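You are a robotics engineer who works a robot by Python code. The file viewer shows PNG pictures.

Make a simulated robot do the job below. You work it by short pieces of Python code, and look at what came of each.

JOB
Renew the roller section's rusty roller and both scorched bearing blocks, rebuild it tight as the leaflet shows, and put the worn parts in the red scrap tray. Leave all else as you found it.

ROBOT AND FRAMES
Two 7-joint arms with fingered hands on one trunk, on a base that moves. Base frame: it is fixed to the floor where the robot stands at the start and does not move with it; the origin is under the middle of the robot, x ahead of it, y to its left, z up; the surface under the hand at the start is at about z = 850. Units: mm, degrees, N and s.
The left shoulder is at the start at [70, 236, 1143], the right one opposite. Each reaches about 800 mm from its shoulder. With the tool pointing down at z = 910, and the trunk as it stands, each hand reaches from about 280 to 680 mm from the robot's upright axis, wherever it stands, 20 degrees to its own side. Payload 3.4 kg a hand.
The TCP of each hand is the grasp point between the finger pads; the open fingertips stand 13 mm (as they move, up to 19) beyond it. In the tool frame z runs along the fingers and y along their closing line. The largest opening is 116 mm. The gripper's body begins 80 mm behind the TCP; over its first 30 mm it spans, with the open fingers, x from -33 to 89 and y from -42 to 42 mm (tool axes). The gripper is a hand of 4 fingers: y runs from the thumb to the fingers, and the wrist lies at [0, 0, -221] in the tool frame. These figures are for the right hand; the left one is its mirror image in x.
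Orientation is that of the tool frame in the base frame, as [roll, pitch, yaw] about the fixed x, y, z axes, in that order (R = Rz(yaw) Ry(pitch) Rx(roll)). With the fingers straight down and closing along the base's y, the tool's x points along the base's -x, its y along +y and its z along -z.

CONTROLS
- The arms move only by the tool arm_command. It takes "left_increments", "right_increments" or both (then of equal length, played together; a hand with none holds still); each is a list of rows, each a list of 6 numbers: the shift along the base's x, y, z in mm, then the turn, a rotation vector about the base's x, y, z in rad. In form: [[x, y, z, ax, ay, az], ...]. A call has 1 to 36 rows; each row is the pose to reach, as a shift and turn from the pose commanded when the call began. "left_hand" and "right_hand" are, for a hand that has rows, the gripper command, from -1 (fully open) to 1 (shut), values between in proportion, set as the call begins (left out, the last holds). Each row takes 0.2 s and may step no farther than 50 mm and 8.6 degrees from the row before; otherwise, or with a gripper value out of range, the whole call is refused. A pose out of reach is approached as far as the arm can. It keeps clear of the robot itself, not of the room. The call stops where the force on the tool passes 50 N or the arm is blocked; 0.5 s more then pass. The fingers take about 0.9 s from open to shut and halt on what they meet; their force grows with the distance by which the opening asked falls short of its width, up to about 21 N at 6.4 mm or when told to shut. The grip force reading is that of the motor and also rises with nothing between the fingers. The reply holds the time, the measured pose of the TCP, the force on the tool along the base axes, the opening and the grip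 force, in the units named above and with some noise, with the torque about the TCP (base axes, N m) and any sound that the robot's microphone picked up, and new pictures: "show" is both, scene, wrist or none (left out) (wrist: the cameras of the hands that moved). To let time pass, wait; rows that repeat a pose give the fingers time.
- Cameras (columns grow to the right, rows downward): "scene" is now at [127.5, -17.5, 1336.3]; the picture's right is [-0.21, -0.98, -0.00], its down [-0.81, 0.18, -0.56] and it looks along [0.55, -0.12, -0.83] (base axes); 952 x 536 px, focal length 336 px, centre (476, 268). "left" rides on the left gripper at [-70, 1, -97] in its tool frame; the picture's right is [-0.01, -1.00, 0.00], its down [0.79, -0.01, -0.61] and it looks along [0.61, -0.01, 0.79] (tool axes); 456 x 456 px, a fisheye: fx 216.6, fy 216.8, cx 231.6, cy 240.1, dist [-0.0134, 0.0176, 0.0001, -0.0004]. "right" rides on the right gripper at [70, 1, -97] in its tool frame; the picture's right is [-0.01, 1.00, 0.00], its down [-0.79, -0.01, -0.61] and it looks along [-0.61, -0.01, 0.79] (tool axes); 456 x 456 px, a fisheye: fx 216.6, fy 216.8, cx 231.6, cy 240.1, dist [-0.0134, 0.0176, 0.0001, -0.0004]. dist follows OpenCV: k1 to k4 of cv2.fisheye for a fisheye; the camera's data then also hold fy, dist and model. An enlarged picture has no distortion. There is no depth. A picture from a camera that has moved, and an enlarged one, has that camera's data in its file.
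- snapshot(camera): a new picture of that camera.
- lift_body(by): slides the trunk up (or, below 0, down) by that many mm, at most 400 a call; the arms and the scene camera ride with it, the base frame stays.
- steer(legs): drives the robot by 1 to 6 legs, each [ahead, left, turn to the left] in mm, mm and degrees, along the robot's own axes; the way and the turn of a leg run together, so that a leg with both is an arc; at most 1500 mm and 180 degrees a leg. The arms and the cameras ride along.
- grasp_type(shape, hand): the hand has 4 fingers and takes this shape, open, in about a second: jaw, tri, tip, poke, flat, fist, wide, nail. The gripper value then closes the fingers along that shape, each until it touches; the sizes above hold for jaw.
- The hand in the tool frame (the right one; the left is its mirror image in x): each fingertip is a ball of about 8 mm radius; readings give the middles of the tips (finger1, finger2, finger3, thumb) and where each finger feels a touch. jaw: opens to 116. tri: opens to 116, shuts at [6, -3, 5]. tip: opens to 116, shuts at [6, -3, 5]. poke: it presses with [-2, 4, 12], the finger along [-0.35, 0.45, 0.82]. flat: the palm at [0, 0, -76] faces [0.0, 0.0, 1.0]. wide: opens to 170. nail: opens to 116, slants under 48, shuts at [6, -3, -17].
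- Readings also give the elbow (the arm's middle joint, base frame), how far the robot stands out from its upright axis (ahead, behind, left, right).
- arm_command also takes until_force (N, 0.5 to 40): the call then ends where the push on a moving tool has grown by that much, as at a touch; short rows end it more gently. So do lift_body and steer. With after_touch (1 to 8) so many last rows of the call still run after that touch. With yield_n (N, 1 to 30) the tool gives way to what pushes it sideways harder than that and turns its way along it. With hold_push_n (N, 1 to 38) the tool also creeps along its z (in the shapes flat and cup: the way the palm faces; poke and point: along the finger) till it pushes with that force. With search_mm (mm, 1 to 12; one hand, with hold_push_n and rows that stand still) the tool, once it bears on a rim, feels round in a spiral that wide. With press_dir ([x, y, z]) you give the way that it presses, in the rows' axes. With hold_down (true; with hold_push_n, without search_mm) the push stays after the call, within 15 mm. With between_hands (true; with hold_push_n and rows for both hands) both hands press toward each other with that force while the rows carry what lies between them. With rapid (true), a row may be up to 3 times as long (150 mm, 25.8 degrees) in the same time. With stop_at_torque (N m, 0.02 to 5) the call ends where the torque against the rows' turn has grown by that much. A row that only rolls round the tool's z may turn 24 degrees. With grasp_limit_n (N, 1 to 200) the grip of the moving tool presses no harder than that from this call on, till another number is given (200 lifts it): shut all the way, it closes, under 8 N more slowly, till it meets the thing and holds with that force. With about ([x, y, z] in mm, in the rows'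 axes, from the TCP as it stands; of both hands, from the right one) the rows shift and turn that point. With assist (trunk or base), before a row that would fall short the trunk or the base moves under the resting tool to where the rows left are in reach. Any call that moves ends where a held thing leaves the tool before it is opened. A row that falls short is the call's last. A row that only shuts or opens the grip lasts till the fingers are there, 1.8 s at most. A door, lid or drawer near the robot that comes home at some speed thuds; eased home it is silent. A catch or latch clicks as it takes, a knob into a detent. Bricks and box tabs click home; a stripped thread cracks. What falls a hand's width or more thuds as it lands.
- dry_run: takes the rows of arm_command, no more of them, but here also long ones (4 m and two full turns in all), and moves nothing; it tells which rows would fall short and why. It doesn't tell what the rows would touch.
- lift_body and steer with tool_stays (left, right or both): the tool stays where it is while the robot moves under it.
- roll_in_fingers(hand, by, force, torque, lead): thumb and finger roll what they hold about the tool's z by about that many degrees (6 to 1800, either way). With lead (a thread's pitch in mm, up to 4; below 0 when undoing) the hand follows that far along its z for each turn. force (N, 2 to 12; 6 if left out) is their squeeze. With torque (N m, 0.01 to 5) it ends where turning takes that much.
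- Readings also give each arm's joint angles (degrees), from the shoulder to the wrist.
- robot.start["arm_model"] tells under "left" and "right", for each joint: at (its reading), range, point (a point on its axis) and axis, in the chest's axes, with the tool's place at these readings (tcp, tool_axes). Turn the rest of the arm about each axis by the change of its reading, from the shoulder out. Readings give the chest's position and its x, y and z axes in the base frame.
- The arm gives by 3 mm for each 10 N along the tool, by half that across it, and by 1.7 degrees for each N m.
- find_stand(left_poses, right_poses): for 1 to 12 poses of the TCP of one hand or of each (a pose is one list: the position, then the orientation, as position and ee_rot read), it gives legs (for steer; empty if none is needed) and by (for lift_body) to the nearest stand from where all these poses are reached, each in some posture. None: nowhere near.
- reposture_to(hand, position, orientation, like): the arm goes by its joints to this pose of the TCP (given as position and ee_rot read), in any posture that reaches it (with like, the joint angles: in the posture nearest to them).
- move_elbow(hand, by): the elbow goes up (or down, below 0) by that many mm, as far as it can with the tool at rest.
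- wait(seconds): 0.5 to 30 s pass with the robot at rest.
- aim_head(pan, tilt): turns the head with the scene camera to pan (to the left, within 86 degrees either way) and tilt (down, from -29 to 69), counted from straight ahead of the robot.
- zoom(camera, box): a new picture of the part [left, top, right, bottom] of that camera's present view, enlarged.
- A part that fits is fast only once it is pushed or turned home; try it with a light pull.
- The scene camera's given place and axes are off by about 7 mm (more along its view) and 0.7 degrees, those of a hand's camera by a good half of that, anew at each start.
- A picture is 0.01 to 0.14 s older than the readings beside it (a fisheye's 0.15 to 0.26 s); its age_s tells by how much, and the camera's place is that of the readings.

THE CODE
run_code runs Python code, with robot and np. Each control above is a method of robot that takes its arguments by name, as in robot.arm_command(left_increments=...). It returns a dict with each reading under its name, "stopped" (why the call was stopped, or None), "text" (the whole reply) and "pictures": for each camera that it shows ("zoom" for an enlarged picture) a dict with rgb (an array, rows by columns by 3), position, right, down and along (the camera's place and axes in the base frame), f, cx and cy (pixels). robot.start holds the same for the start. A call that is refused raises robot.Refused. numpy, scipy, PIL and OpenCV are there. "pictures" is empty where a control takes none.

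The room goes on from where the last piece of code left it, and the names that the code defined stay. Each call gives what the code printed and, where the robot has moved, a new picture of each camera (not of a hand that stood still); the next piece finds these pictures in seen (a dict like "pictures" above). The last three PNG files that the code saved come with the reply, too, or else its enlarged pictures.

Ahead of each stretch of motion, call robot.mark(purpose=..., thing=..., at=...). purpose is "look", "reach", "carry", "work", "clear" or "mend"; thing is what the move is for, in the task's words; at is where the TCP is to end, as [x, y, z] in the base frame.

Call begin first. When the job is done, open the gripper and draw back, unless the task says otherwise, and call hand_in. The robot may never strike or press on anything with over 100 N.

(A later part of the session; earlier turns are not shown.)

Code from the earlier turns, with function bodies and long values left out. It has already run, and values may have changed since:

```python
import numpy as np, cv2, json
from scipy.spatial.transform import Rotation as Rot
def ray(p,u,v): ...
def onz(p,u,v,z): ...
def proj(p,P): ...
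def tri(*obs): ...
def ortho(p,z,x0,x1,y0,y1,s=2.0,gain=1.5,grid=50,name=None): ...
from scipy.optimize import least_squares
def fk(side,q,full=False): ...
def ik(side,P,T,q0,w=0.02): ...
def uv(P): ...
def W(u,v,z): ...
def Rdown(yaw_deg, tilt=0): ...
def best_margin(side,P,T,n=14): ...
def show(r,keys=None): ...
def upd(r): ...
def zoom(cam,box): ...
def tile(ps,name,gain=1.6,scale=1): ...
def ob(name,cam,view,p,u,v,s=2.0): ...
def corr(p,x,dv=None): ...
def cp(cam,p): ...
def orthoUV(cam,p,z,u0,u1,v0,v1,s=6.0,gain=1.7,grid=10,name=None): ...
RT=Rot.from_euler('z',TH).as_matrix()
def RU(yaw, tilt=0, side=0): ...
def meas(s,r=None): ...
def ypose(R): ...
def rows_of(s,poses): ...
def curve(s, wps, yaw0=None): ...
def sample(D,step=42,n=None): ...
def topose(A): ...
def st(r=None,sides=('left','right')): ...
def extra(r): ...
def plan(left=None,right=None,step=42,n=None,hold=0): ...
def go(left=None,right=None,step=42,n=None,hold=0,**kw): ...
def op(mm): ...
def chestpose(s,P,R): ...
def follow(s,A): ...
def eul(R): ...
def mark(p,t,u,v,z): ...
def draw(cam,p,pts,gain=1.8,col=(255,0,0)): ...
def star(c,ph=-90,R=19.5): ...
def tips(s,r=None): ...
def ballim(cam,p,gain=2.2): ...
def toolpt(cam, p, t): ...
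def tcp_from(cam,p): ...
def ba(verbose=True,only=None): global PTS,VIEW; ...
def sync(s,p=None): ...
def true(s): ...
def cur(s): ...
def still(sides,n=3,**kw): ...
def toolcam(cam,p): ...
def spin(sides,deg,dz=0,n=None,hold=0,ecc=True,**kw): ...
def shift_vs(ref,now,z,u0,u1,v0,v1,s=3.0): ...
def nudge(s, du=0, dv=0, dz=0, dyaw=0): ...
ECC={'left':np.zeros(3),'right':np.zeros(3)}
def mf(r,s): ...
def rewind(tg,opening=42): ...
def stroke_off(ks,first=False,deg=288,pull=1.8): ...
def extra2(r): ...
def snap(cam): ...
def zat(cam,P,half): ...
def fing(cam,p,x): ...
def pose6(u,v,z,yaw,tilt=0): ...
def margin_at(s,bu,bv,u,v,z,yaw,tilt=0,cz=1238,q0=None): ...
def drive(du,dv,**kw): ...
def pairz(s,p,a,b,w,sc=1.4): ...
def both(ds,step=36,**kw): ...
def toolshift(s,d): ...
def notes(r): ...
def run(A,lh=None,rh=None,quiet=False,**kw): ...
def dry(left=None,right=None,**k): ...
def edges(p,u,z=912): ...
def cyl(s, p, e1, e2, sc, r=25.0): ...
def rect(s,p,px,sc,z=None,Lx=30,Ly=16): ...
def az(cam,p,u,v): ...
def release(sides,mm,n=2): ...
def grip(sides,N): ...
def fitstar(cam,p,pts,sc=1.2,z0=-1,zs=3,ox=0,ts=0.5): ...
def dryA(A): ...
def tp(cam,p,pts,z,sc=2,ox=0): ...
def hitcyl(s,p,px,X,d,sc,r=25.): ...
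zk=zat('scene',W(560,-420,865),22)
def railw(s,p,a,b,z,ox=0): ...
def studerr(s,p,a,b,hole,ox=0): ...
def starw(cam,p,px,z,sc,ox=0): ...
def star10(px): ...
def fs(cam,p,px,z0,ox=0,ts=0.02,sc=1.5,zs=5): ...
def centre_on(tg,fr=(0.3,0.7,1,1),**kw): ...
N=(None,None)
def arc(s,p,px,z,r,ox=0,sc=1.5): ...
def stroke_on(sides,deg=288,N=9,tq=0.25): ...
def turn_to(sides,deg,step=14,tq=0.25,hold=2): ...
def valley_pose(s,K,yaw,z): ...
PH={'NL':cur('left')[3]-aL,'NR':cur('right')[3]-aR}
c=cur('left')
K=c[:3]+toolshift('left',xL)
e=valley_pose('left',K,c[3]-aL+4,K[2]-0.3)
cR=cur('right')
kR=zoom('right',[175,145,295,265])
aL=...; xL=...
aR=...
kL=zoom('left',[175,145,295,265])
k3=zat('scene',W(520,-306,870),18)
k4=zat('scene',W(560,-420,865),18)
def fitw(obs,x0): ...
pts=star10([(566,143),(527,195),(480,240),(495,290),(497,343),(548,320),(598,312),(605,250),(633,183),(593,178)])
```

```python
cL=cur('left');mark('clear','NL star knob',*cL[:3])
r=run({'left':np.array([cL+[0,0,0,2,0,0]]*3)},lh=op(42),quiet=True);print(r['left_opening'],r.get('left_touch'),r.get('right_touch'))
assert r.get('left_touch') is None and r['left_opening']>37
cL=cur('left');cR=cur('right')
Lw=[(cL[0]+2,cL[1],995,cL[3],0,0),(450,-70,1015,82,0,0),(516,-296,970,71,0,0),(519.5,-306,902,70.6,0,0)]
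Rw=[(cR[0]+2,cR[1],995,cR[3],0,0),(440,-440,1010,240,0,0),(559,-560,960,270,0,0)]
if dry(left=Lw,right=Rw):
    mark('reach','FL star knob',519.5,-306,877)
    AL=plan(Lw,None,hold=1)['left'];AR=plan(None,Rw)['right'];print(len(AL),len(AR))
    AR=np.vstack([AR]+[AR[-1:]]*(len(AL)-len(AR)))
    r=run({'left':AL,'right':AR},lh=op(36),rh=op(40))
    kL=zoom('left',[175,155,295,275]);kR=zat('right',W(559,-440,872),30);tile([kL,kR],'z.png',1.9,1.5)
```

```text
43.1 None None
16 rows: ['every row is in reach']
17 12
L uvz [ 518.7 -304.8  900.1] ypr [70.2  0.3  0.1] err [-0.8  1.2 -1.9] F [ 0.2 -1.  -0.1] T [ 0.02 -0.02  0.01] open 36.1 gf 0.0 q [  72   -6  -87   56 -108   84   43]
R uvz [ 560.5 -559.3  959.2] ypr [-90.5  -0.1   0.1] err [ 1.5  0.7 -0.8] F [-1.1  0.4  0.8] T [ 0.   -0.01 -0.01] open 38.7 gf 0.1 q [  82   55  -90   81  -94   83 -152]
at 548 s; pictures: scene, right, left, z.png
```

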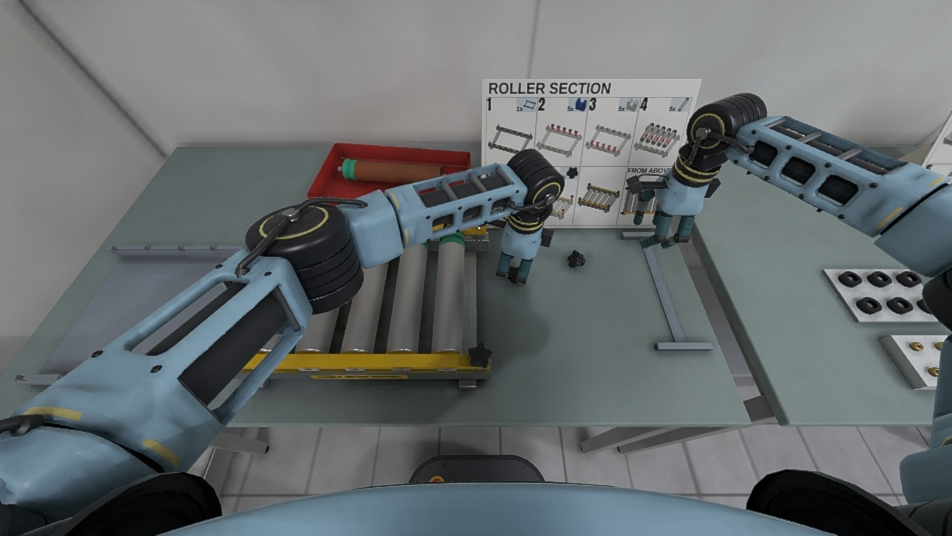

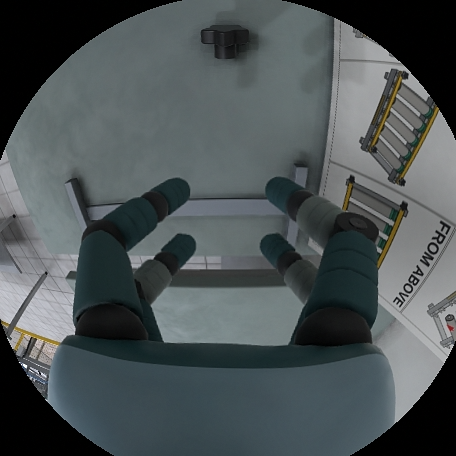

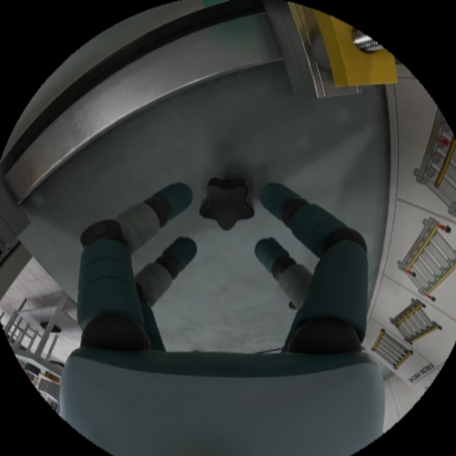

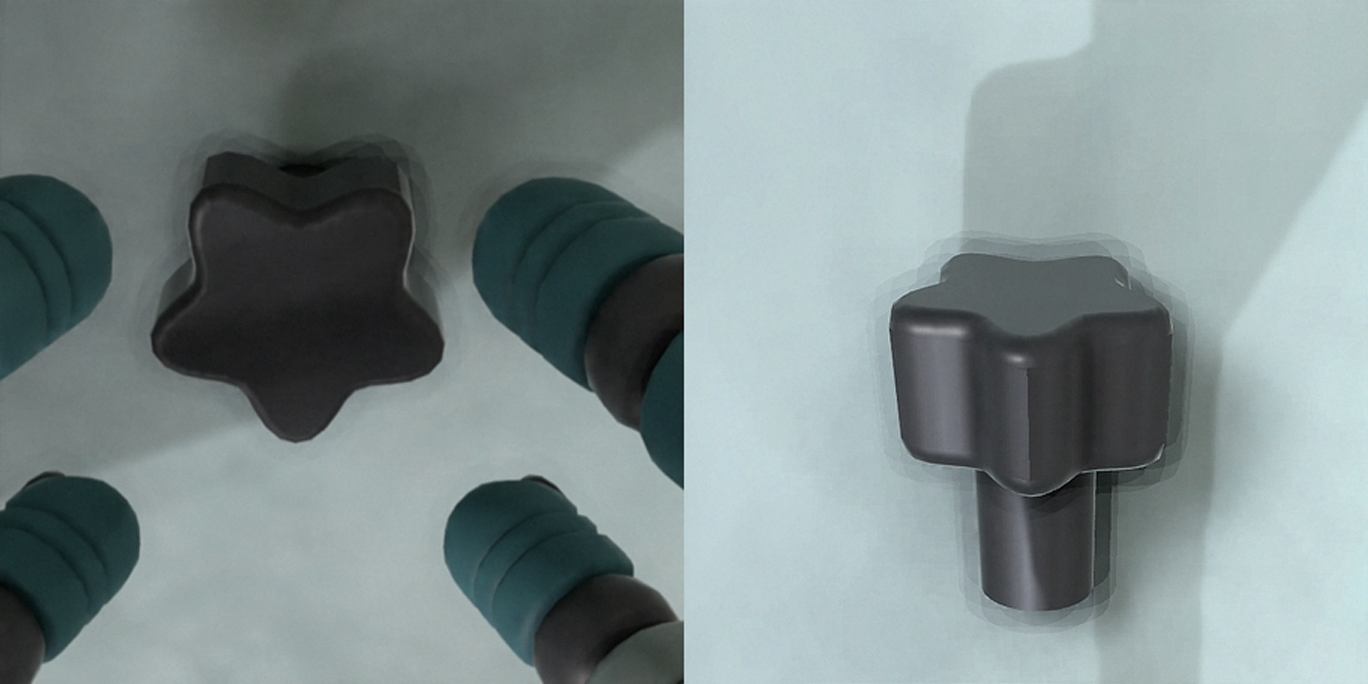

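```python
xL,aL=fs('left',kL,[(296,442),(242,386),(152,345),(192,280),(196,196),(301,208),(406,198),(408,283),(444,352),(354,390)],24)
q=cp('right',kR);print('top lobe by right cam',uv(onz(q,(1025-684)/1.5,358/1.5,887.5)),'hub end',uv(onz(q,(1037-684)/1.5,610/1.5,866)))
r=centre_on({'left':(xL-[0,0,0.5],aL)},lh=op(28))
r=still(['left'],3,lh=1,grasp_limit_n=6,quiet=True)
if r['left_grasp_force']<4.5: r=still(['left'],3,quiet=True)
print(r['left_grasp_force'],r['left_fingertips'],r.get('left_touch'))
kL=zoom('left',[175,165,295,285]);tile([kL],'z.png',1.9,1.5)
zk3=zat('scene',W(559,-440,870),14);tile([zk3],'zs.png',1.9,0.8)
```

```text
left cost 19.9 pos [-3.4 -0.3 21.3] tilt [-0.3 -1.1] phase err 0.9
top lobe by right cam [ 558.9 -440.8  887.5] hub end [ 558.8 -457.9  866. ]
L uvz [ 521.1 -303.   880.9] ypr [69.3  0.2  0.2] err [ 0.2 -0.2 -0.3] F [-0.  -0.2 -1.1] T [ 0.02 -0.02 -0.01] open 27.1 gf 0.0 q [  70   -7  -88   53 -109   81   40]
4.6 [[-19.2, 15.3, 3.7], [19.4, 10.6, 4.9], [19.1, -10.9, 4.8], [-19.5, -14.8, 4.0]] [[-13.7, 10.7, 3.4], [15.6, 7.0, 3.8], [15.0, -6.8, 4.3], [-14.3, -12.1, 3.4]]
at 550 s; pictures: scene, left, z.png, zs.png
```

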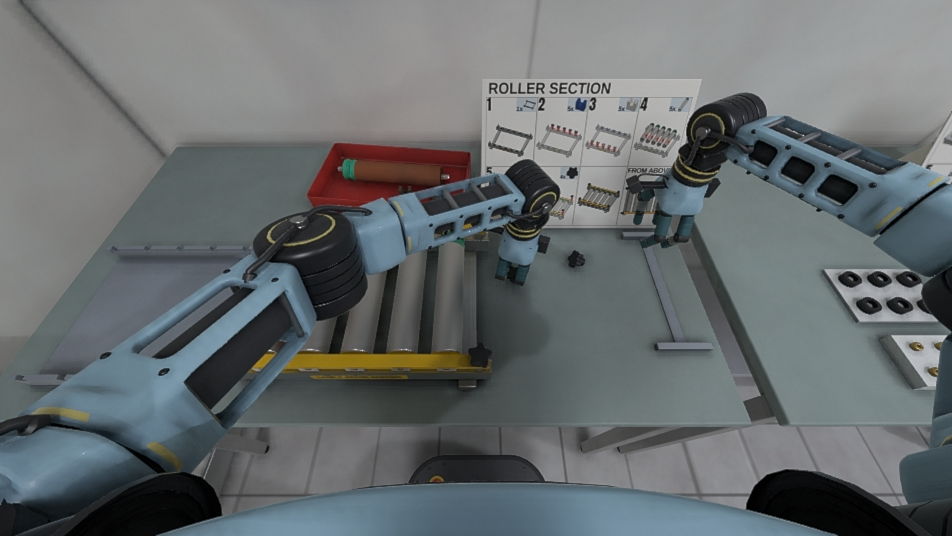

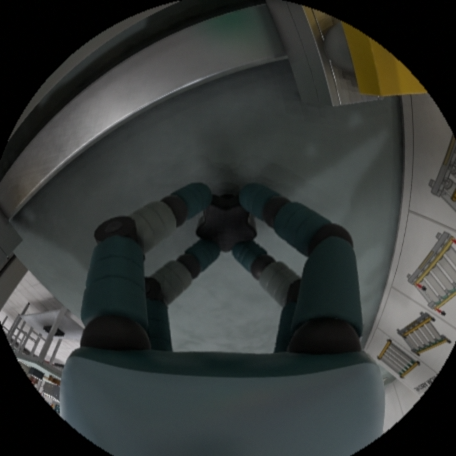

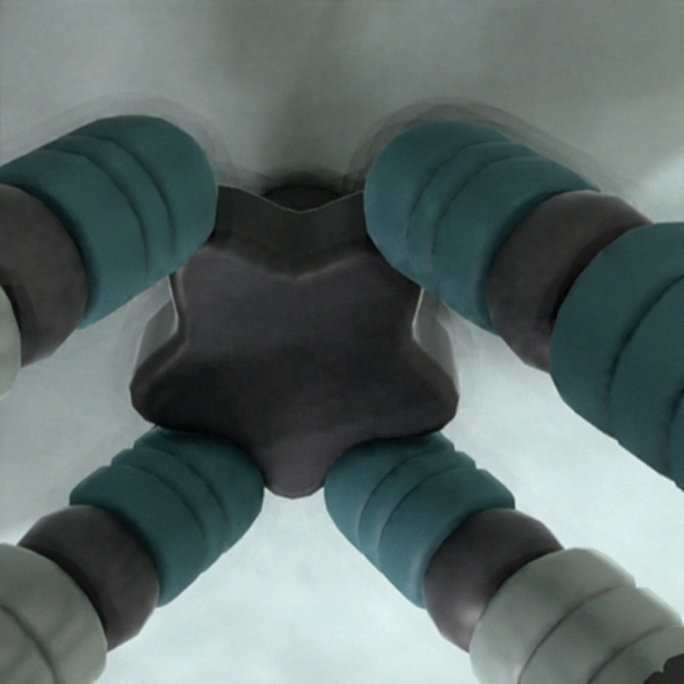

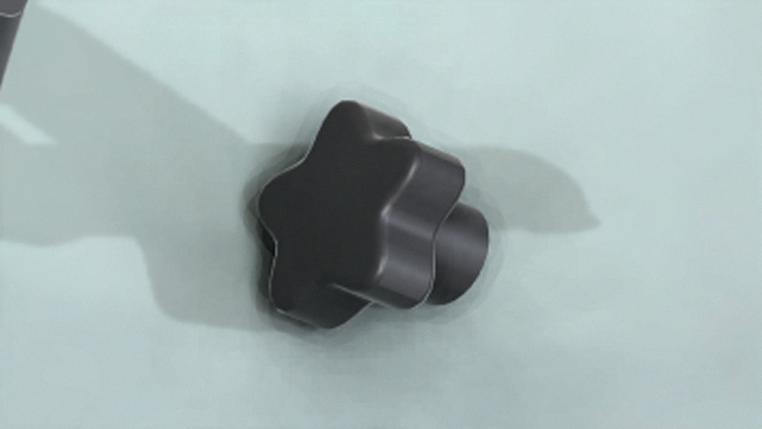

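```python
cL=cur('left')
Lw=[(cL[0]-1,cL[1],935,cL[3]+3,0,0),(540,-190,1005,115,0,0),(585,100,1010,212,0,0),(593,169.5,990,238,0,0)]
Rw=[(558,-465,935,270.4,0,0),(557.8,-443.5,912,270.4,0,0),(557.8,-443.5,894,270.4,0,0)]
AL=plan(Lw,None,hold=1)['left'];AR=plan(None,Rw,step=22,hold=1)['right'];k=len(AL)-len(AR);print(len(AL),len(AR))
AR=np.vstack([[cur('right')]*k,AR])
if dryA({'left':AL,'right':AR}):
    mark('carry','FL star knob',593,169.5,970)
    r=run({'left':AL,'right':AR},rh=1)
    print(r['right_fingertips'],r['left_fingertips'])
    kL=zoom('left',[175,155,295,275]);kR=zoom('right',[175,155,295,275]);tile([kL,kR],'z.png',1.9,1.5)
    zk3=zat('scene',W(559,-440,880),20);tile([zk3],'zs.png',1.9,0.8)
```

```text
24 9
24 rows: ['every row is in reach']
   left_touch [[-14.5, 10.7, 4.8], [14.9, 7.4, 3.2], [15.0, -7.5, 3.7], [-13.6, -11.7, 4.3]]
L uvz [592.5 168.7 988.3] ypr [-122.7   -0.3    0.2] err [-0.5 -0.8 -1.7] F [-0.9 -0.   0. ] T [-0.01 -0.02 -0.02] open 13.1 gf 4.7 q [  71   50  -65   64 -106   94  159]
R uvz [ 558.5 -443.3  894.4] ypr [-90.1  -0.2  -0.1] err [0.7 0.2 0.4] F [ 0.6  0.3 -0.3] T [ 0.01 -0.05 -0.01] open 0.1 gf 17.9 q [  76   40  -94   80  -98   76 -138]
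[[19.7, 7.5, 3.9], [-18.4, 5.3, 3.9], [-19.4, -5.0, 4.1], [18.4, -2.7, 4.3]] [[-19.2, 15.3, 3.7], [19.4, 10.6, 4.9], [19.1, -10.9, 4.8], [-19.0, -14.5, 4.2]]
at 557 s; pictures: scene, right, left, z.png, zs.png
```

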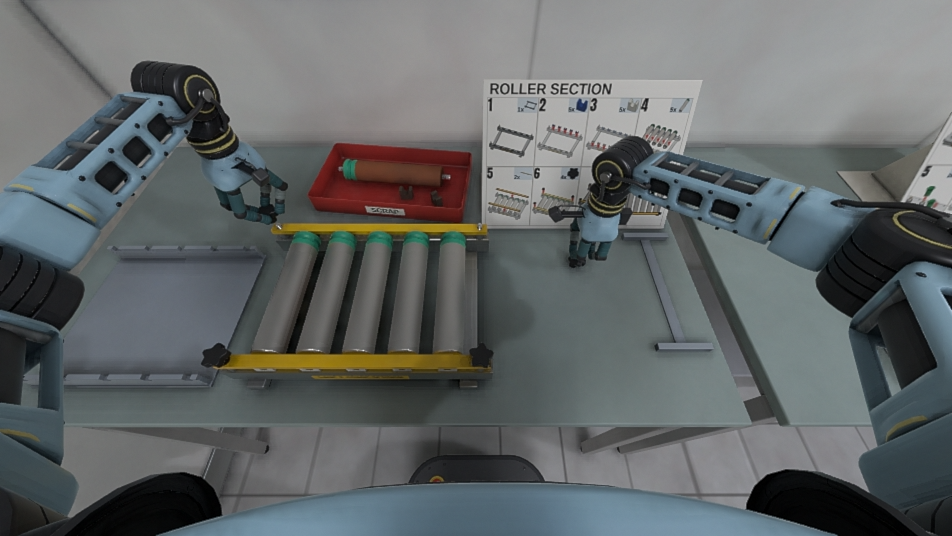

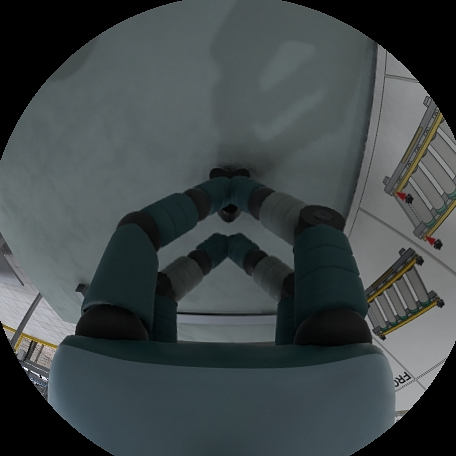

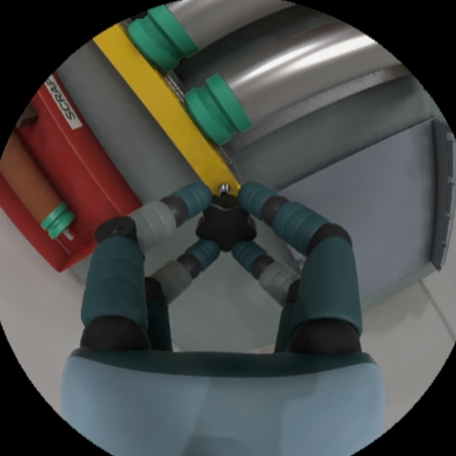

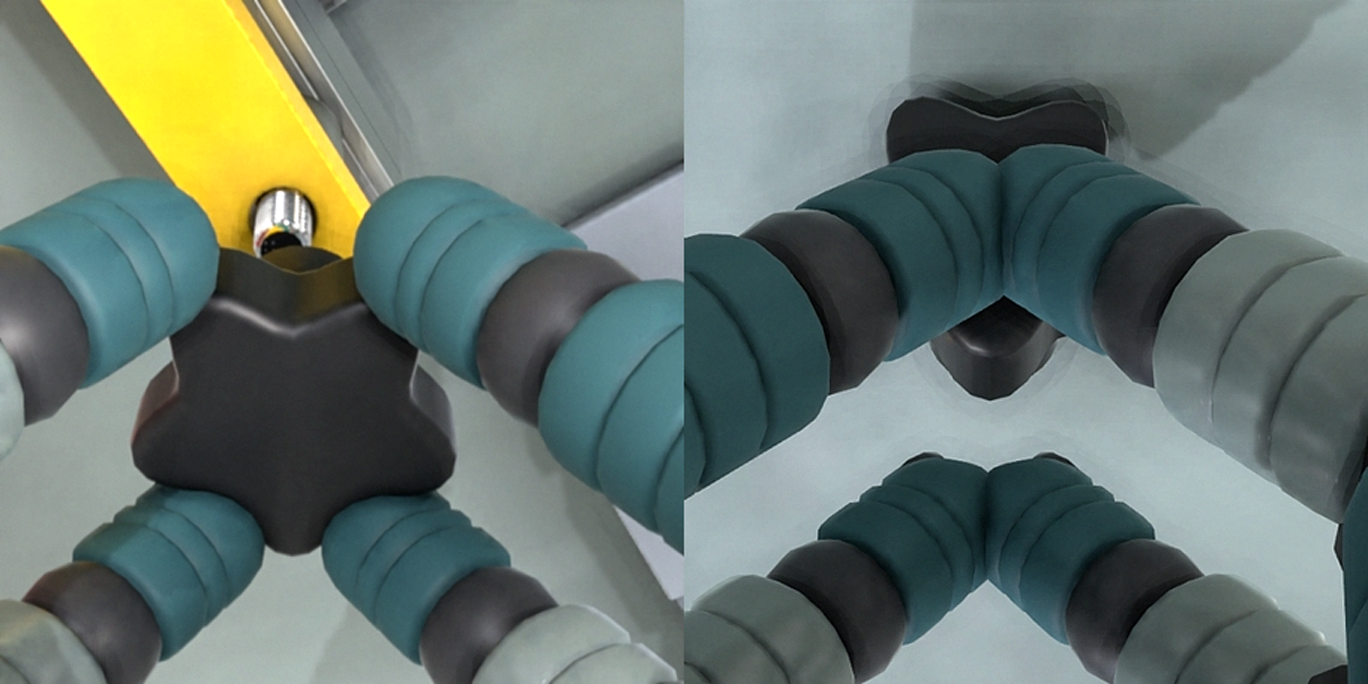

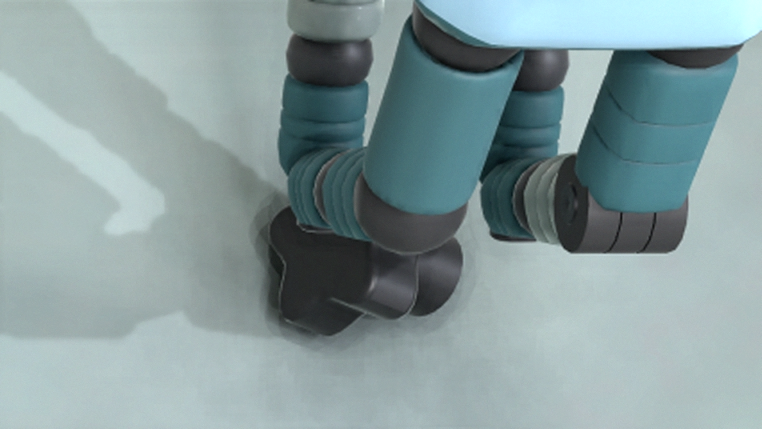

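```python
print('lobe',tp('right',kR,[(993,358),(992,400)],6.6,1.5,684).round(1))
xL,aL=fs('left',kL,[(294,555),(236,498),(132,463),(176,393),N,(294,320),N,(413,390),(456,465),(356,500)],0,ts=0.05,zs=1.5)
h1=zoom('left',[203,172,248,217]);tile([h1],'z.png',2.0,1.5)
```

```text
lobe [[ 3.1  0.7  6.6]
 [-2.1  0.5  6.6]]
left cost 8.8 pos [-1.  -0.2  1.7] tilt [-0.8 -0.9] phase err 0.0
at 557 s; pictures: z.png
```

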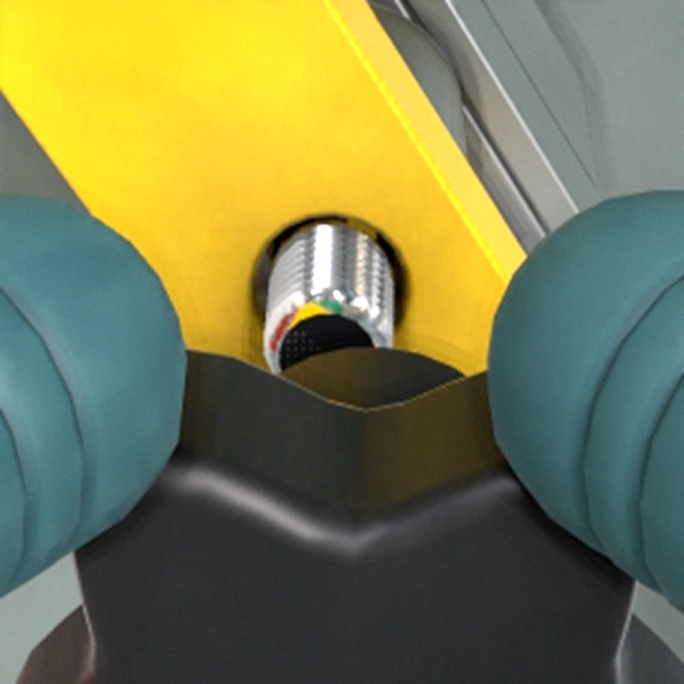

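```python
hubL=arc('left',h1,[(283,374),(325,353),(372,347),(420,355),(465,376)],26.5,9)
e=pairz('left',h1,(251,285),(409,283),10,1.5);print('hole by size',e)
for z_ in (51,53.8):
    print(z_,'stud',arc('left',h1,[(268,270),(290,237),(328,224),(370,236),(394,275)],z_,4).round(1),'top',tp('left',h1,[(326,315)],z_-10,1.5).round(1))
print('hub',hubL.round(1))
stud=arc('left',h1,[(268,270),(290,237),(328,224),(370,236),(394,275)],52.5,4)
dL=toolshift('left',np.r_[stud-hubL,0]);print(stud-hubL,dL)
cL=cur('left');cR=cur('right')
pv=[4,8,11,14,17,20,23,26,29,32,34,34,34];pz=[1.5,1.5,1.5,1.2,0.6,0,-0.4,-0.6,-0.8,-0.8,-0.8,-0.8,-0.8]
AR=np.array([cR+[-0.4,-a,-b,0,0,0] for a,b in zip(pv,pz)])
AL=np.array([cL+np.r_[dL[:2]*0.85*min(1,(i+1)/2),-min(12.5,4*(i+1)),0,0,0] for i in range(len(pv))])
mark('mend','FR star knob',*AR[-1,:3])
r=run({'left':AL,'right':AR})
h1=zoom('left',[195,160,265,230]);kR=zoom('right',[175,135,295,255]);tile([h1,kR],'z.png',1.9,1.5)
zk3=zat('scene',W(559,-455,875),20);tile([zk3],'zs.png',1.9,0.8)
```

```text
hole by size [-1.5  2.7 52.4]
51 stud [-2.2  2.5] top [[-4.7  2.5 41. ]]
53.8 stud [-1.   2.6] top [[-3.4  2.6 43.8]]
hub [-0.6 -0.6]
[-0.93012952  3.16271296] [ 2.18923915 -2.4647771   0.        ]
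   left_mean force [-0.1  0.   0. ]
   left_touch [[-13.6, 11.7, 3.6], [15.5, 7.4, 3.5], [14.8, -7.9, 5.3], [-14.4, -11.3, 4.0]]
   right_mean force [-0.   0.   0.1]
L uvz [592.7 167.4 976.9] ypr [-122.2   -0.3    0.2] err [-2.2 -0.  -0.6] F [-0.1 -0.3 -0.7] T [ 0.01  0.01 -0.01] open 12.7 gf 4.4 q [  70   49  -65   63 -106   93  159]
R uvz [ 558.5 -479.4  894.4] ypr [-90.1  -0.2  -0.1] err [ 1.1 -1.9 -0.4] F [ 0.5 -0.4 -0.4] T [-0.02 -0.01  0.02] open 0.1 gf 15.6 q [  76   44  -93   80  -98   76 -143]
at 560 s; pictures: scene, right, left, z.png, zs.png
```

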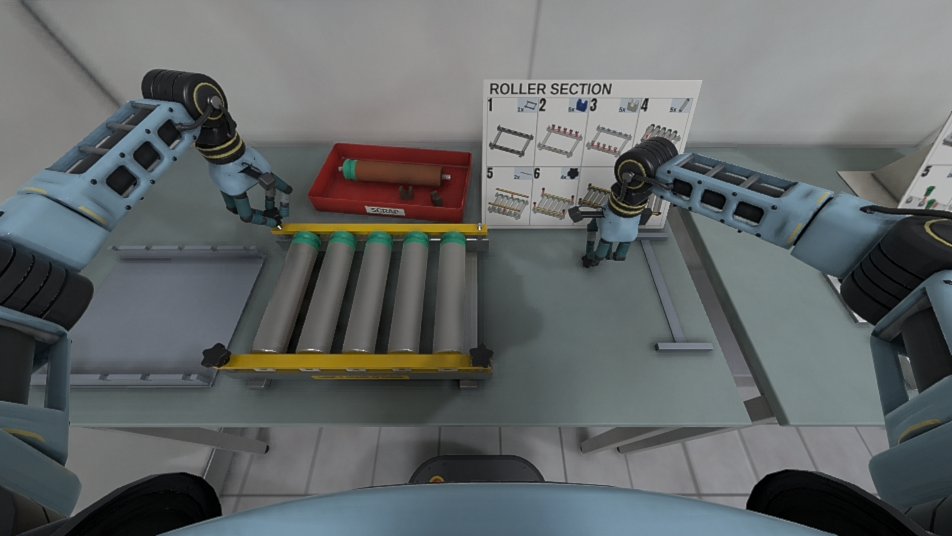

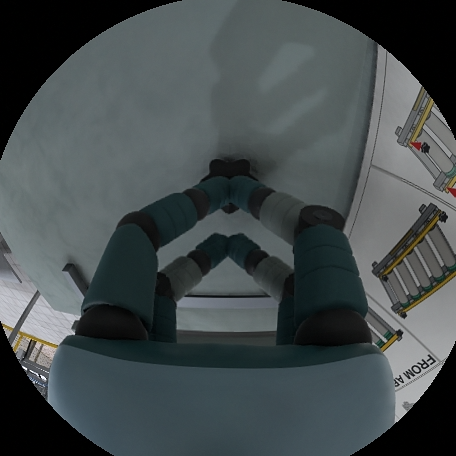

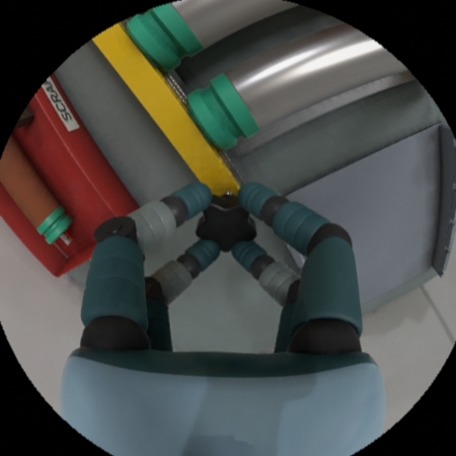

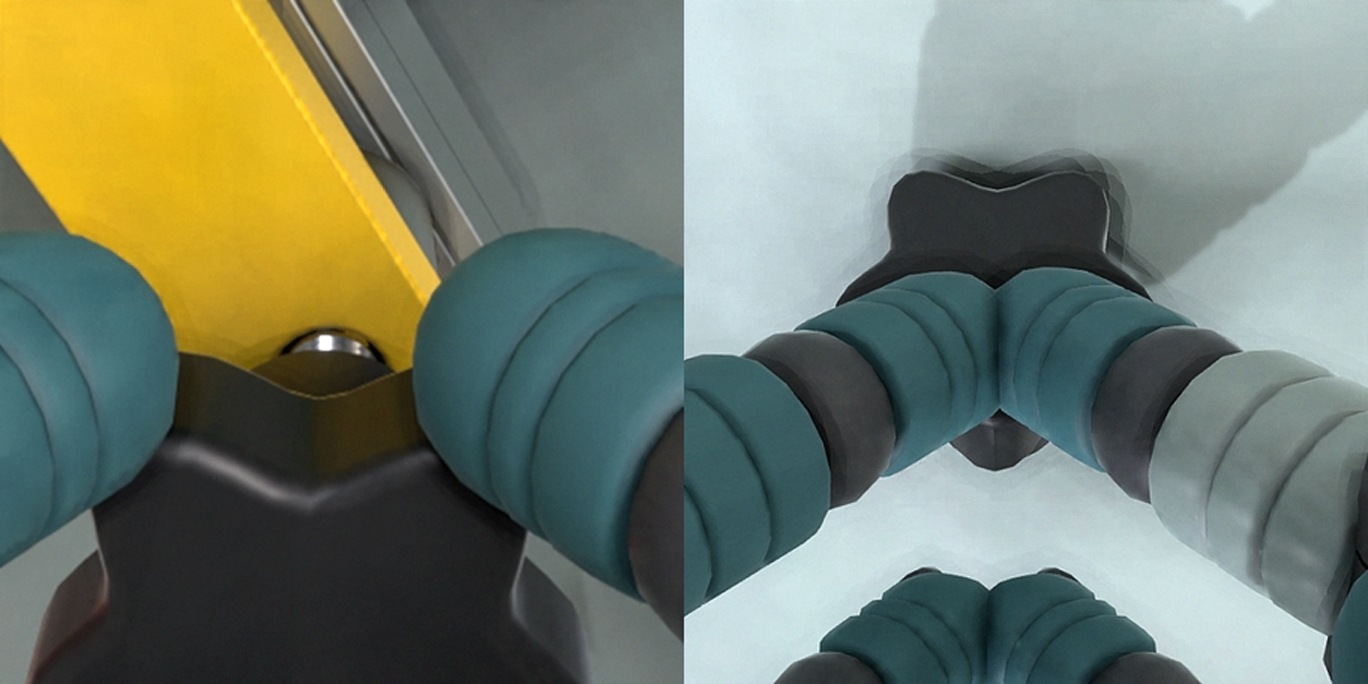

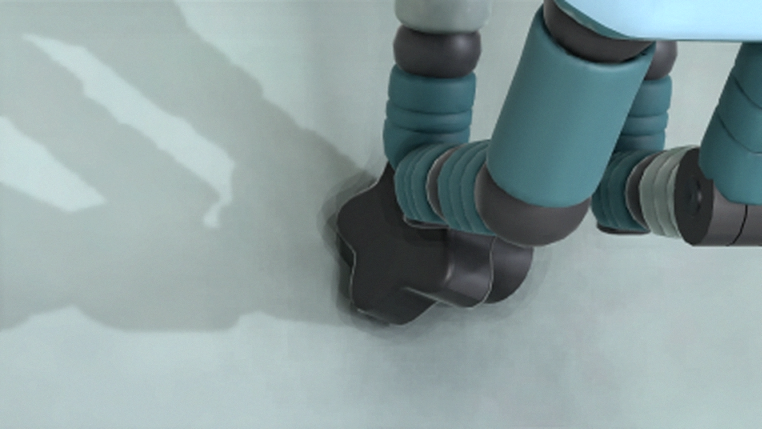

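```python
q=cp('right',kR)
lo=[uv(onz(q,(a-684)/1.5,b/1.5,859)) for a,b in [(900,178),(1097,176)]];print(lo,uv(onz(q,(993-684)/1.5,422/1.5,887.5)))
pts=star10([(None,None),(383,178),(337,220),(354,268),(355,312),(402,288),(448,282),(455,235),N,N])
xF2,nF2=fitw([('scene',zk3,pts,0.8)],[560,-455,872,-1.0,0])
hubL=arc('left',h1,[(252,371),(285,357),(320,352),(355,357),(390,371)],26.5,9)
for z_ in (40,41.5): print(z_,arc('left',h1,[(293,351),(310,338),(333,333),(358,340),(376,358)],z_,4).round(1))
print(hubL.round(1))
```

```text
[array([ 547.2, -453.3,  859. ]), array([ 570.7, -453.3,  859. ])] [ 558.4 -470.8  887.5]
cost 21.5 centre [ 558.2 -461.2  871.5] normal [-0.76 -0.39  0.52] tilt 59.0 dir -153.0
[[ 568.2 -459.9  887.3]
 [ 554.8 -444.4  879.2]
 [ 546.  -452.1  860.4]
 [ 554.  -472.4  856.9]
 [ 567.8 -477.3  873.6]]
40 [-0.5 -0.9]
41.5 [ 0.2 -0.9]
[-0.4 -0.5]
at 560 s; pictures: none, as the robot has not moved
```

```python
cL=cur('left');cR=cur('right')
e=np.array([557.8,-448.5,877,270.4,0,0])
AR=np.array([cR+[0,2,0,0,0,0],cR+[0,5,0,0,0,0],cR+[0,10,0,0,0,0],cR+(e-cR)*[1,0.7,0.3,1,1,1],cR+(e-cR)*[1,1,0.8,1,1,1],e,e])
AL=np.array([cL+np.r_[toolshift('left',[0,-0.3,0])[:2],-z_,0,0,0] for z_ in [1.5,3,4.2,5.4,6.5,7.2,7.2]])
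mark('mend','FR star knob',*e[:3])
r=run({'left':AL,'right':AR},rh=op(48))
h1=zoom('left',[195,160,265,230]);kR=zoom('right',[170,185,290,305]);tile([h1,kR],'z.png',1.9,1.5)
zk3=zat('scene',W(559,-468,872),20);tile([zk3],'zs.png',1.9,0.8)
```

```text
left_touch [[-13.6, 10.3, 3.1], [16.6, 5.9, 3.9], [16.9, -6.7, 4.3], [-14.4, -11.6, 4.2]]
L uvz [592.5 166.8 971. ] ypr [-122.2   -0.3    0.3] err [-2.1 -0.8  0.7] F [-2.8 -0.8  4. ] T [ 0.07  0.01 -0.03] open 12.9 gf 6.2 q [  70   49  -65   63 -106   92  159]
R uvz [ 556.6 -450.8  875.5] ypr [-90.1  -0.2  -0.1] err [-1.2 -2.3 -1.5] F [-0.  -0.2  0.6] T [-0.02 -0.02 -0.02] open 47.5 gf 0.1 q [  74   40  -94   78  -99   74 -140]
at 562 s; pictures: scene, right, left, z.png, zs.png
```

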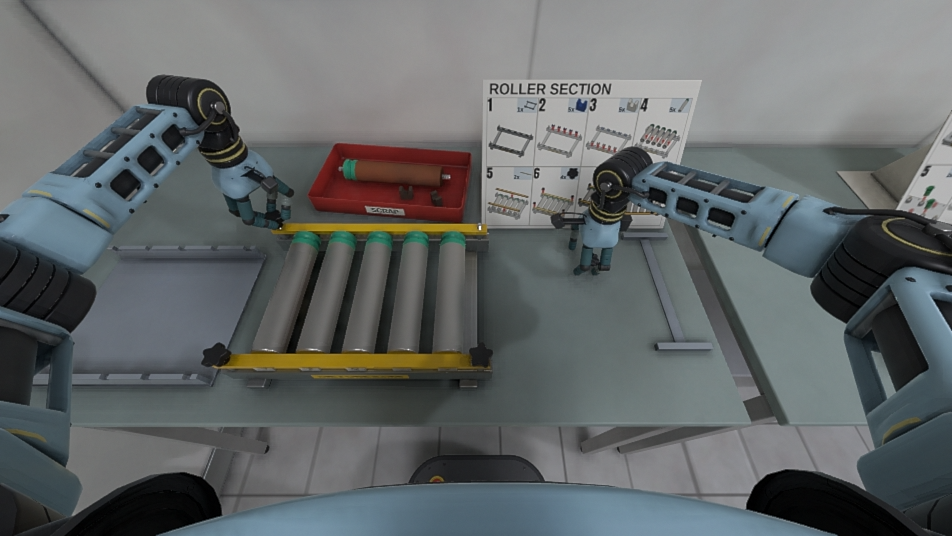

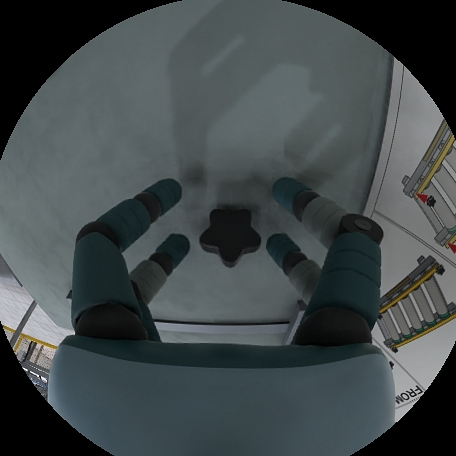

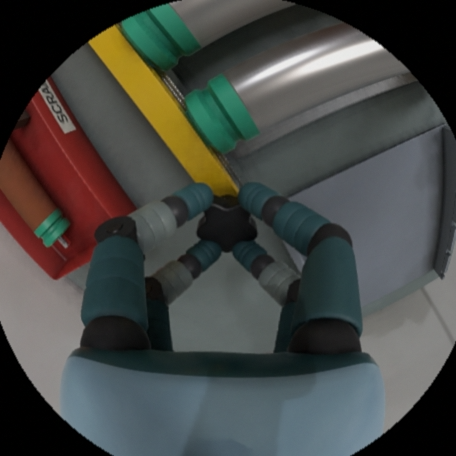

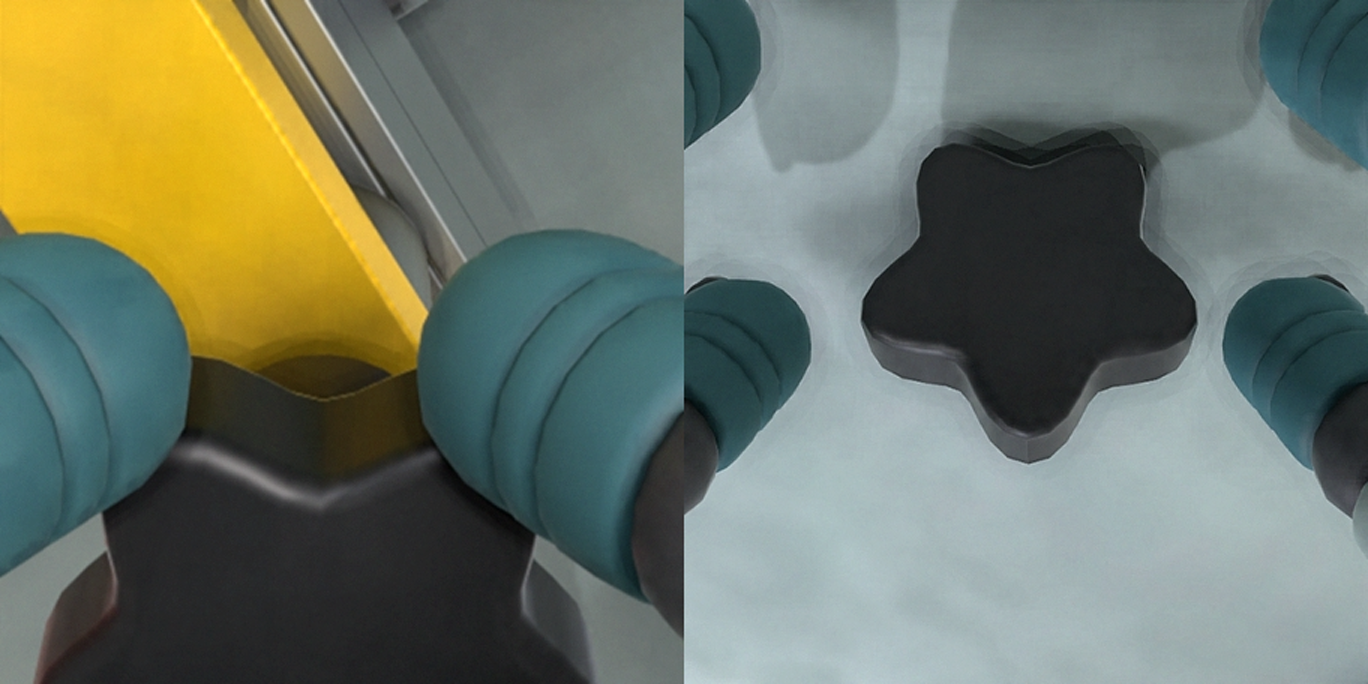

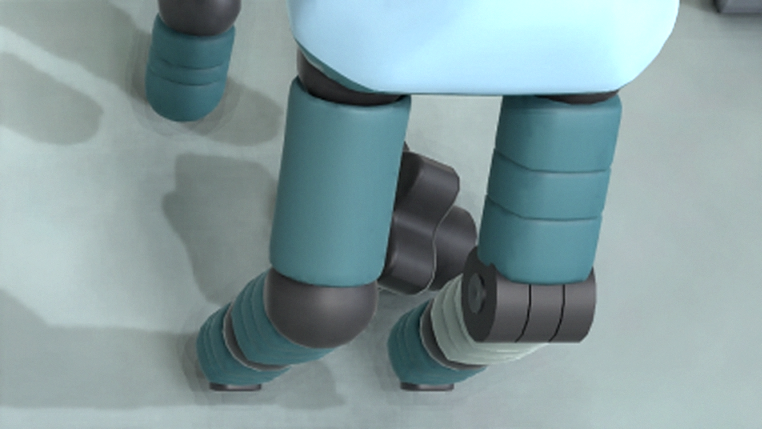

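```python
def fit3(cam,p,px,x0,ox=0,sc=1.5):
    q=toolcam(cam,p);pts=star10(px)
    def model(x,ks):
        R=Rot.from_rotvec([x[3],x[4],0]).as_matrix()
        return np.array([x[:3]+R@(np.array([np.cos(x[5]+np.radians(36*k)),np.sin(x[5]+np.radians(36*k)),0])*(19.1 if k%2==0 else 12.7)) for k in ks])
    s=least_squares(lambda x:np.r_[(proj(q,model(x,[k for k,_,_ in pts]))-np.array([[(a-ox)/sc,b/sc] for _,a,b in pts])).ravel()/2,(x[3:5]-x0[3:5])/0.04,(x[2]-x0[2])/1.5],x0)
    x=s.x;n=Rot.from_rotvec([x[3],x[4],0]).as_matrix()[:,2]
    print('cost',round(s.cost,1),x[:3].round(1),np.degrees(x[3:]).round(1),'down axis',n.round(2));L=model(x,[2,8]);c=x[:3]+(L-x[:3])*13/19.1+5*n
    print('side lobe centres',c.round(1));return x,n,c
xK,nK,cK=fit3('right',kR,[(1027,435),(965,352),(862,312),(919,236),(930,155),(1030,167),(1135,152),(1142,238),(1196,308),(1099,360)],np.array([-12,1,4,0,np.radians(-58),np.pi]),684)
```

```text
cost 20.7 [-8.   1.4  6.2] [ -0.4 -62.7 180.3] down axis [-0.89  0.01  0.46]
side lobe centres [[-14.3 -11.    5.1]
 [-14.3  13.7   4.8]]
at 562 s; pictures: none, as the robot has not moved
```

```python
cR=cur('right');d=toolshift('right',[2.2,1.3,0.3])
r=run({'right':np.array([cR+np.r_[d,0,0,0]]*2)},rh=op(42),quiet=True)
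r=still(['right'],3,rh=1,grasp_limit_n=8,quiet=True)
if r['right_grasp_force']<6: r=still(['right'],4,quiet=True)
print(r['right_grasp_force'],r['right_fingertips'],r.get('right_touch'));st(r)
kR=zoom('right',[170,185,290,305]);tile([kR],'z.png',1.9,1.5)
cR=cur('right');PV=np.array([-19,0,4.5]);piv=cR[:3]+toolshift('right',PV)
def about_piv(dz,side,dv=0): return np.r_[piv+[0,dv,dz]-RT.T@RU(cR[3],0,side)@PV,cR[3],0,side]
AR=np.array([about_piv(*a) for a in [(4,0),(8,4),(10,12),(10,20),(10,28),(10,36),(10,44),(10,52),(9,59),(6,59),(6,59)]])
ok=dryA({'right':AR})
```

```text
7.9 [[18.7, 5.1, 3.5], [-19.1, 25.3, 3.5], [-18.4, -24.7, 3.6], [18.3, -6.2, 4.0]] [None, [-19.1, 19.3, 2.7], [-18.3, -17.8, 5.3], None]
L uvz [592.4 166.8 971. ] ypr [-122.2   -0.3    0.3] err [-2.2 -0.8  0.7] F [-2.4 -0.6  3.3] T [ 0.05 -0.06 -0.01] open 12.8 gf 6.3 q [  70   49  -65   63 -106   92  159]
R uvz [ 560.5 -447.9  876.3] ypr [-90.1  -0.2  -0.1] err [ 1.4 -1.6 -0.4] F [-0.1 -0.   0.5] T [ 0.02  0.01 -0.04] open 11.6 gf 7.9 q [  74   39  -94   78  -99   74 -140]
11 rows: ['right hand would fall short: row 7, 8, 9, 10, 11 (row 7: joint 7 at its end (1 is at the shoulder); short by 2.0 mm and 7.0 degrees; another posture of the arm reaches the last pose; with assist the robot looks for a place from which the rows are in reach)']
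at 570 s; pictures: scene, right, z.png
```

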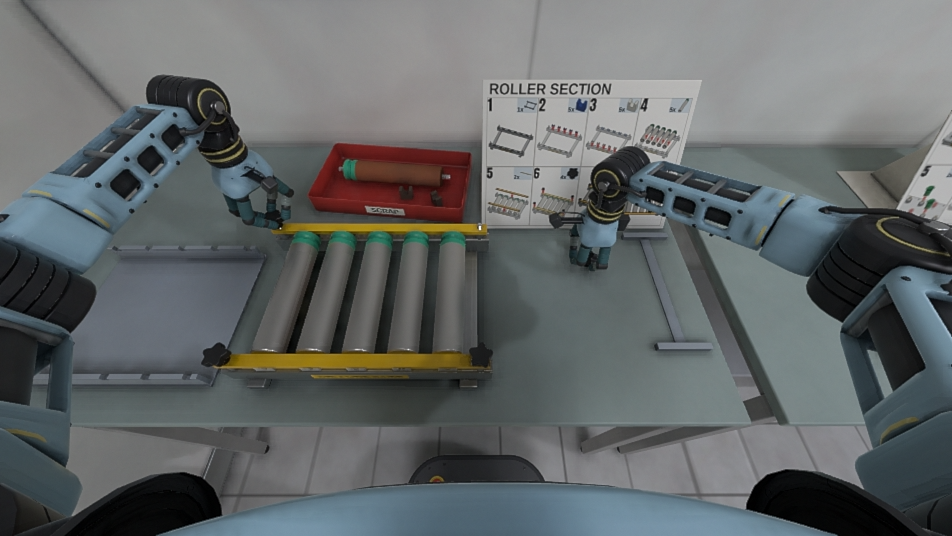

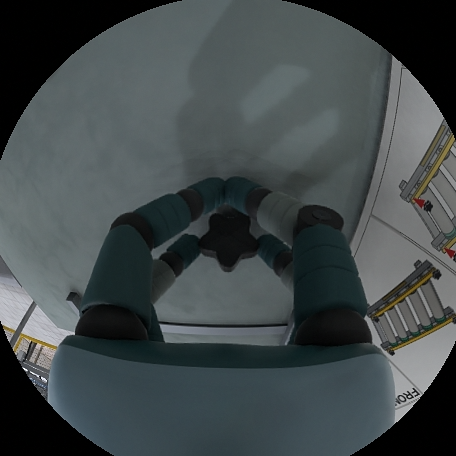

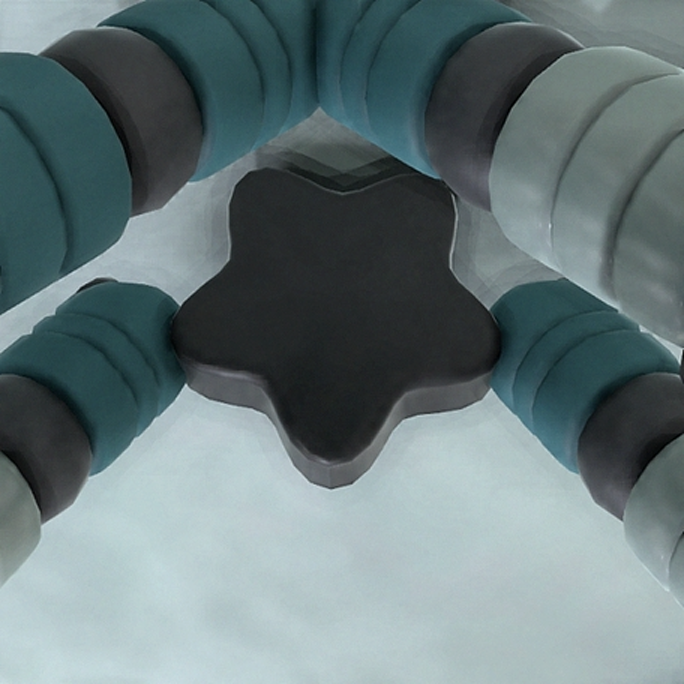

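```python
def about_piv(dz,side,dl):
    R=Rot.from_euler('z',dl,degrees=True).as_matrix()@RU(cR[3],0,side);y=ypose(R);y[0]+=360*round((cR[3]+dl-y[0])/360)
    assert np.abs(RU(*y)-R).max()<1e-3,(y,)
    return np.r_[piv+[0,0,dz]-RT.T@R@PV,y]
seq=[(4,0,0),(8,4,-3)]+[(10,4+6.1*i,-3-4.7*i) for i in range(1,10)]+[(6,59,-45),(6,59,-45)]
AR=np.array([about_piv(*a) for a in seq])
if dryA({'right':AR}):
    mark('mend','FR star knob',*AR[-1,:3])
    r=run({'right':AR})
    kR=zoom('right',[170,185,290,305]);tile([kR],'z.png',1.9,1.2)
    zk3=zat('scene',W(559,-468,868),18);tile([zk3],'zs.png',1.9,1)
```

```text
13 rows: ['every row is in reach']
   right_touch [None, [-18.8, 18.9, 2.6], [-18.0, -17.9, 4.9], None]
R uvz [ 565.1 -461.8  895.7] ypr [-117.4   37.2   49.7] err [ 1.8 -0.8 -1.1] F [0.  0.4 0.5] T [-0.03  0.02  0.  ] open 11.5 gf 7.9 q [  34   67  -65   96  -52   15 -159]
at 577 s; pictures: scene, right, z.png, zs.png
```

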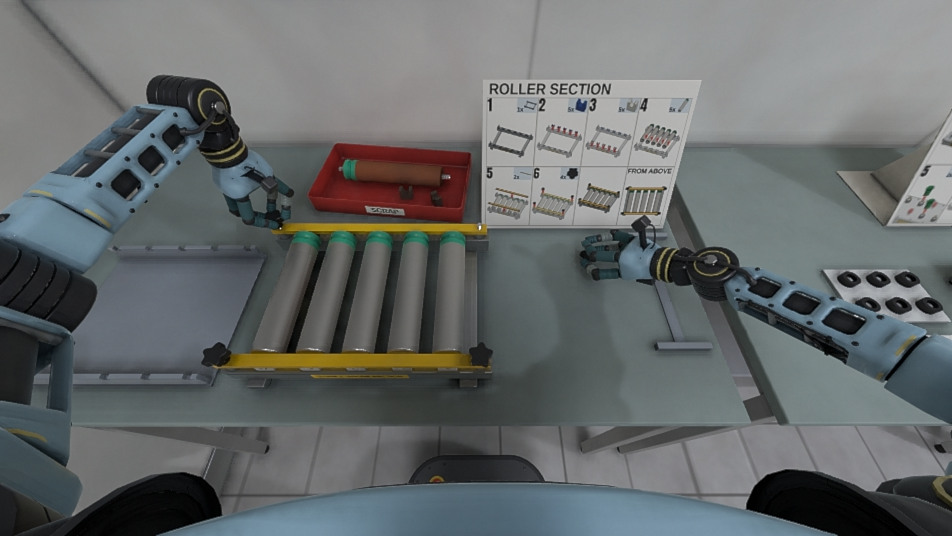

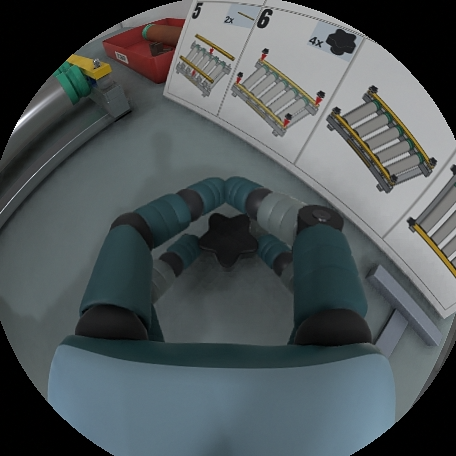

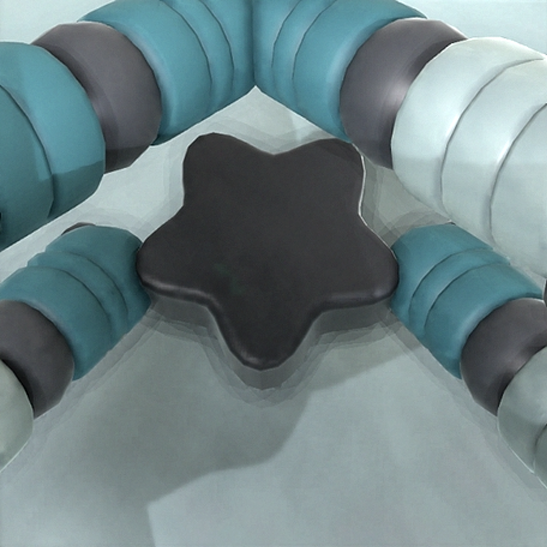

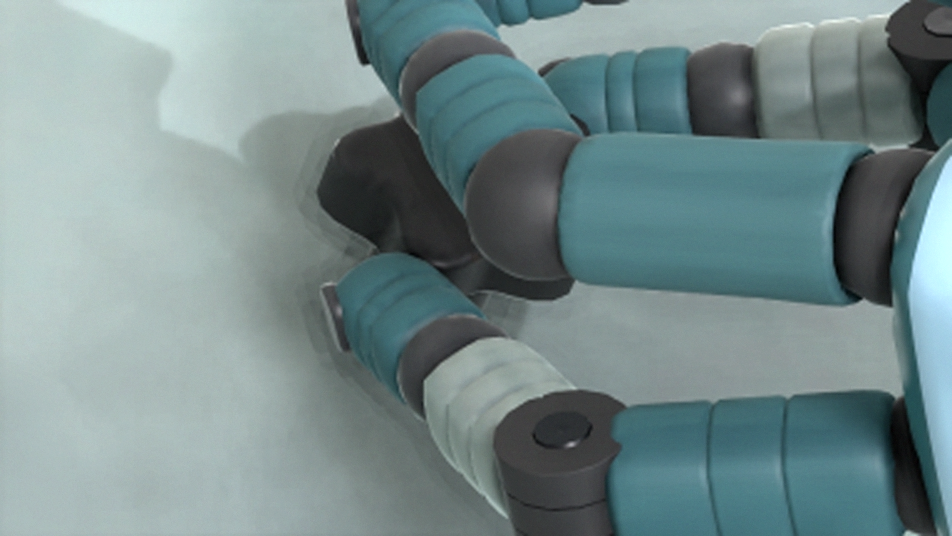

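```python
c=cur('right')
r=run({'right':np.array([c+[0,0,-z_,0,0,0] for z_ in [2,3.5,5,6,7,8,9]])},until_force=2.5)
kR=zoom('right',[170,185,290,305]);tile([kR],'z.png',1.9,1.2)
```

```text
right_touch [None, [-19.0, 18.9, 3.6], [-18.4, -17.5, 5.2], None]
R uvz [ 564.9 -461.5  889.3] ypr [-117.4   37.2   49.7] err [ 1.6 -0.5  1.5] F [-0.2  0.   0.1] T [ 0.   -0.01  0.02] open 11.5 gf 7.7 q [  32   66  -64   95  -51   16 -161]
at 582 s; pictures: scene, right, z.png
```

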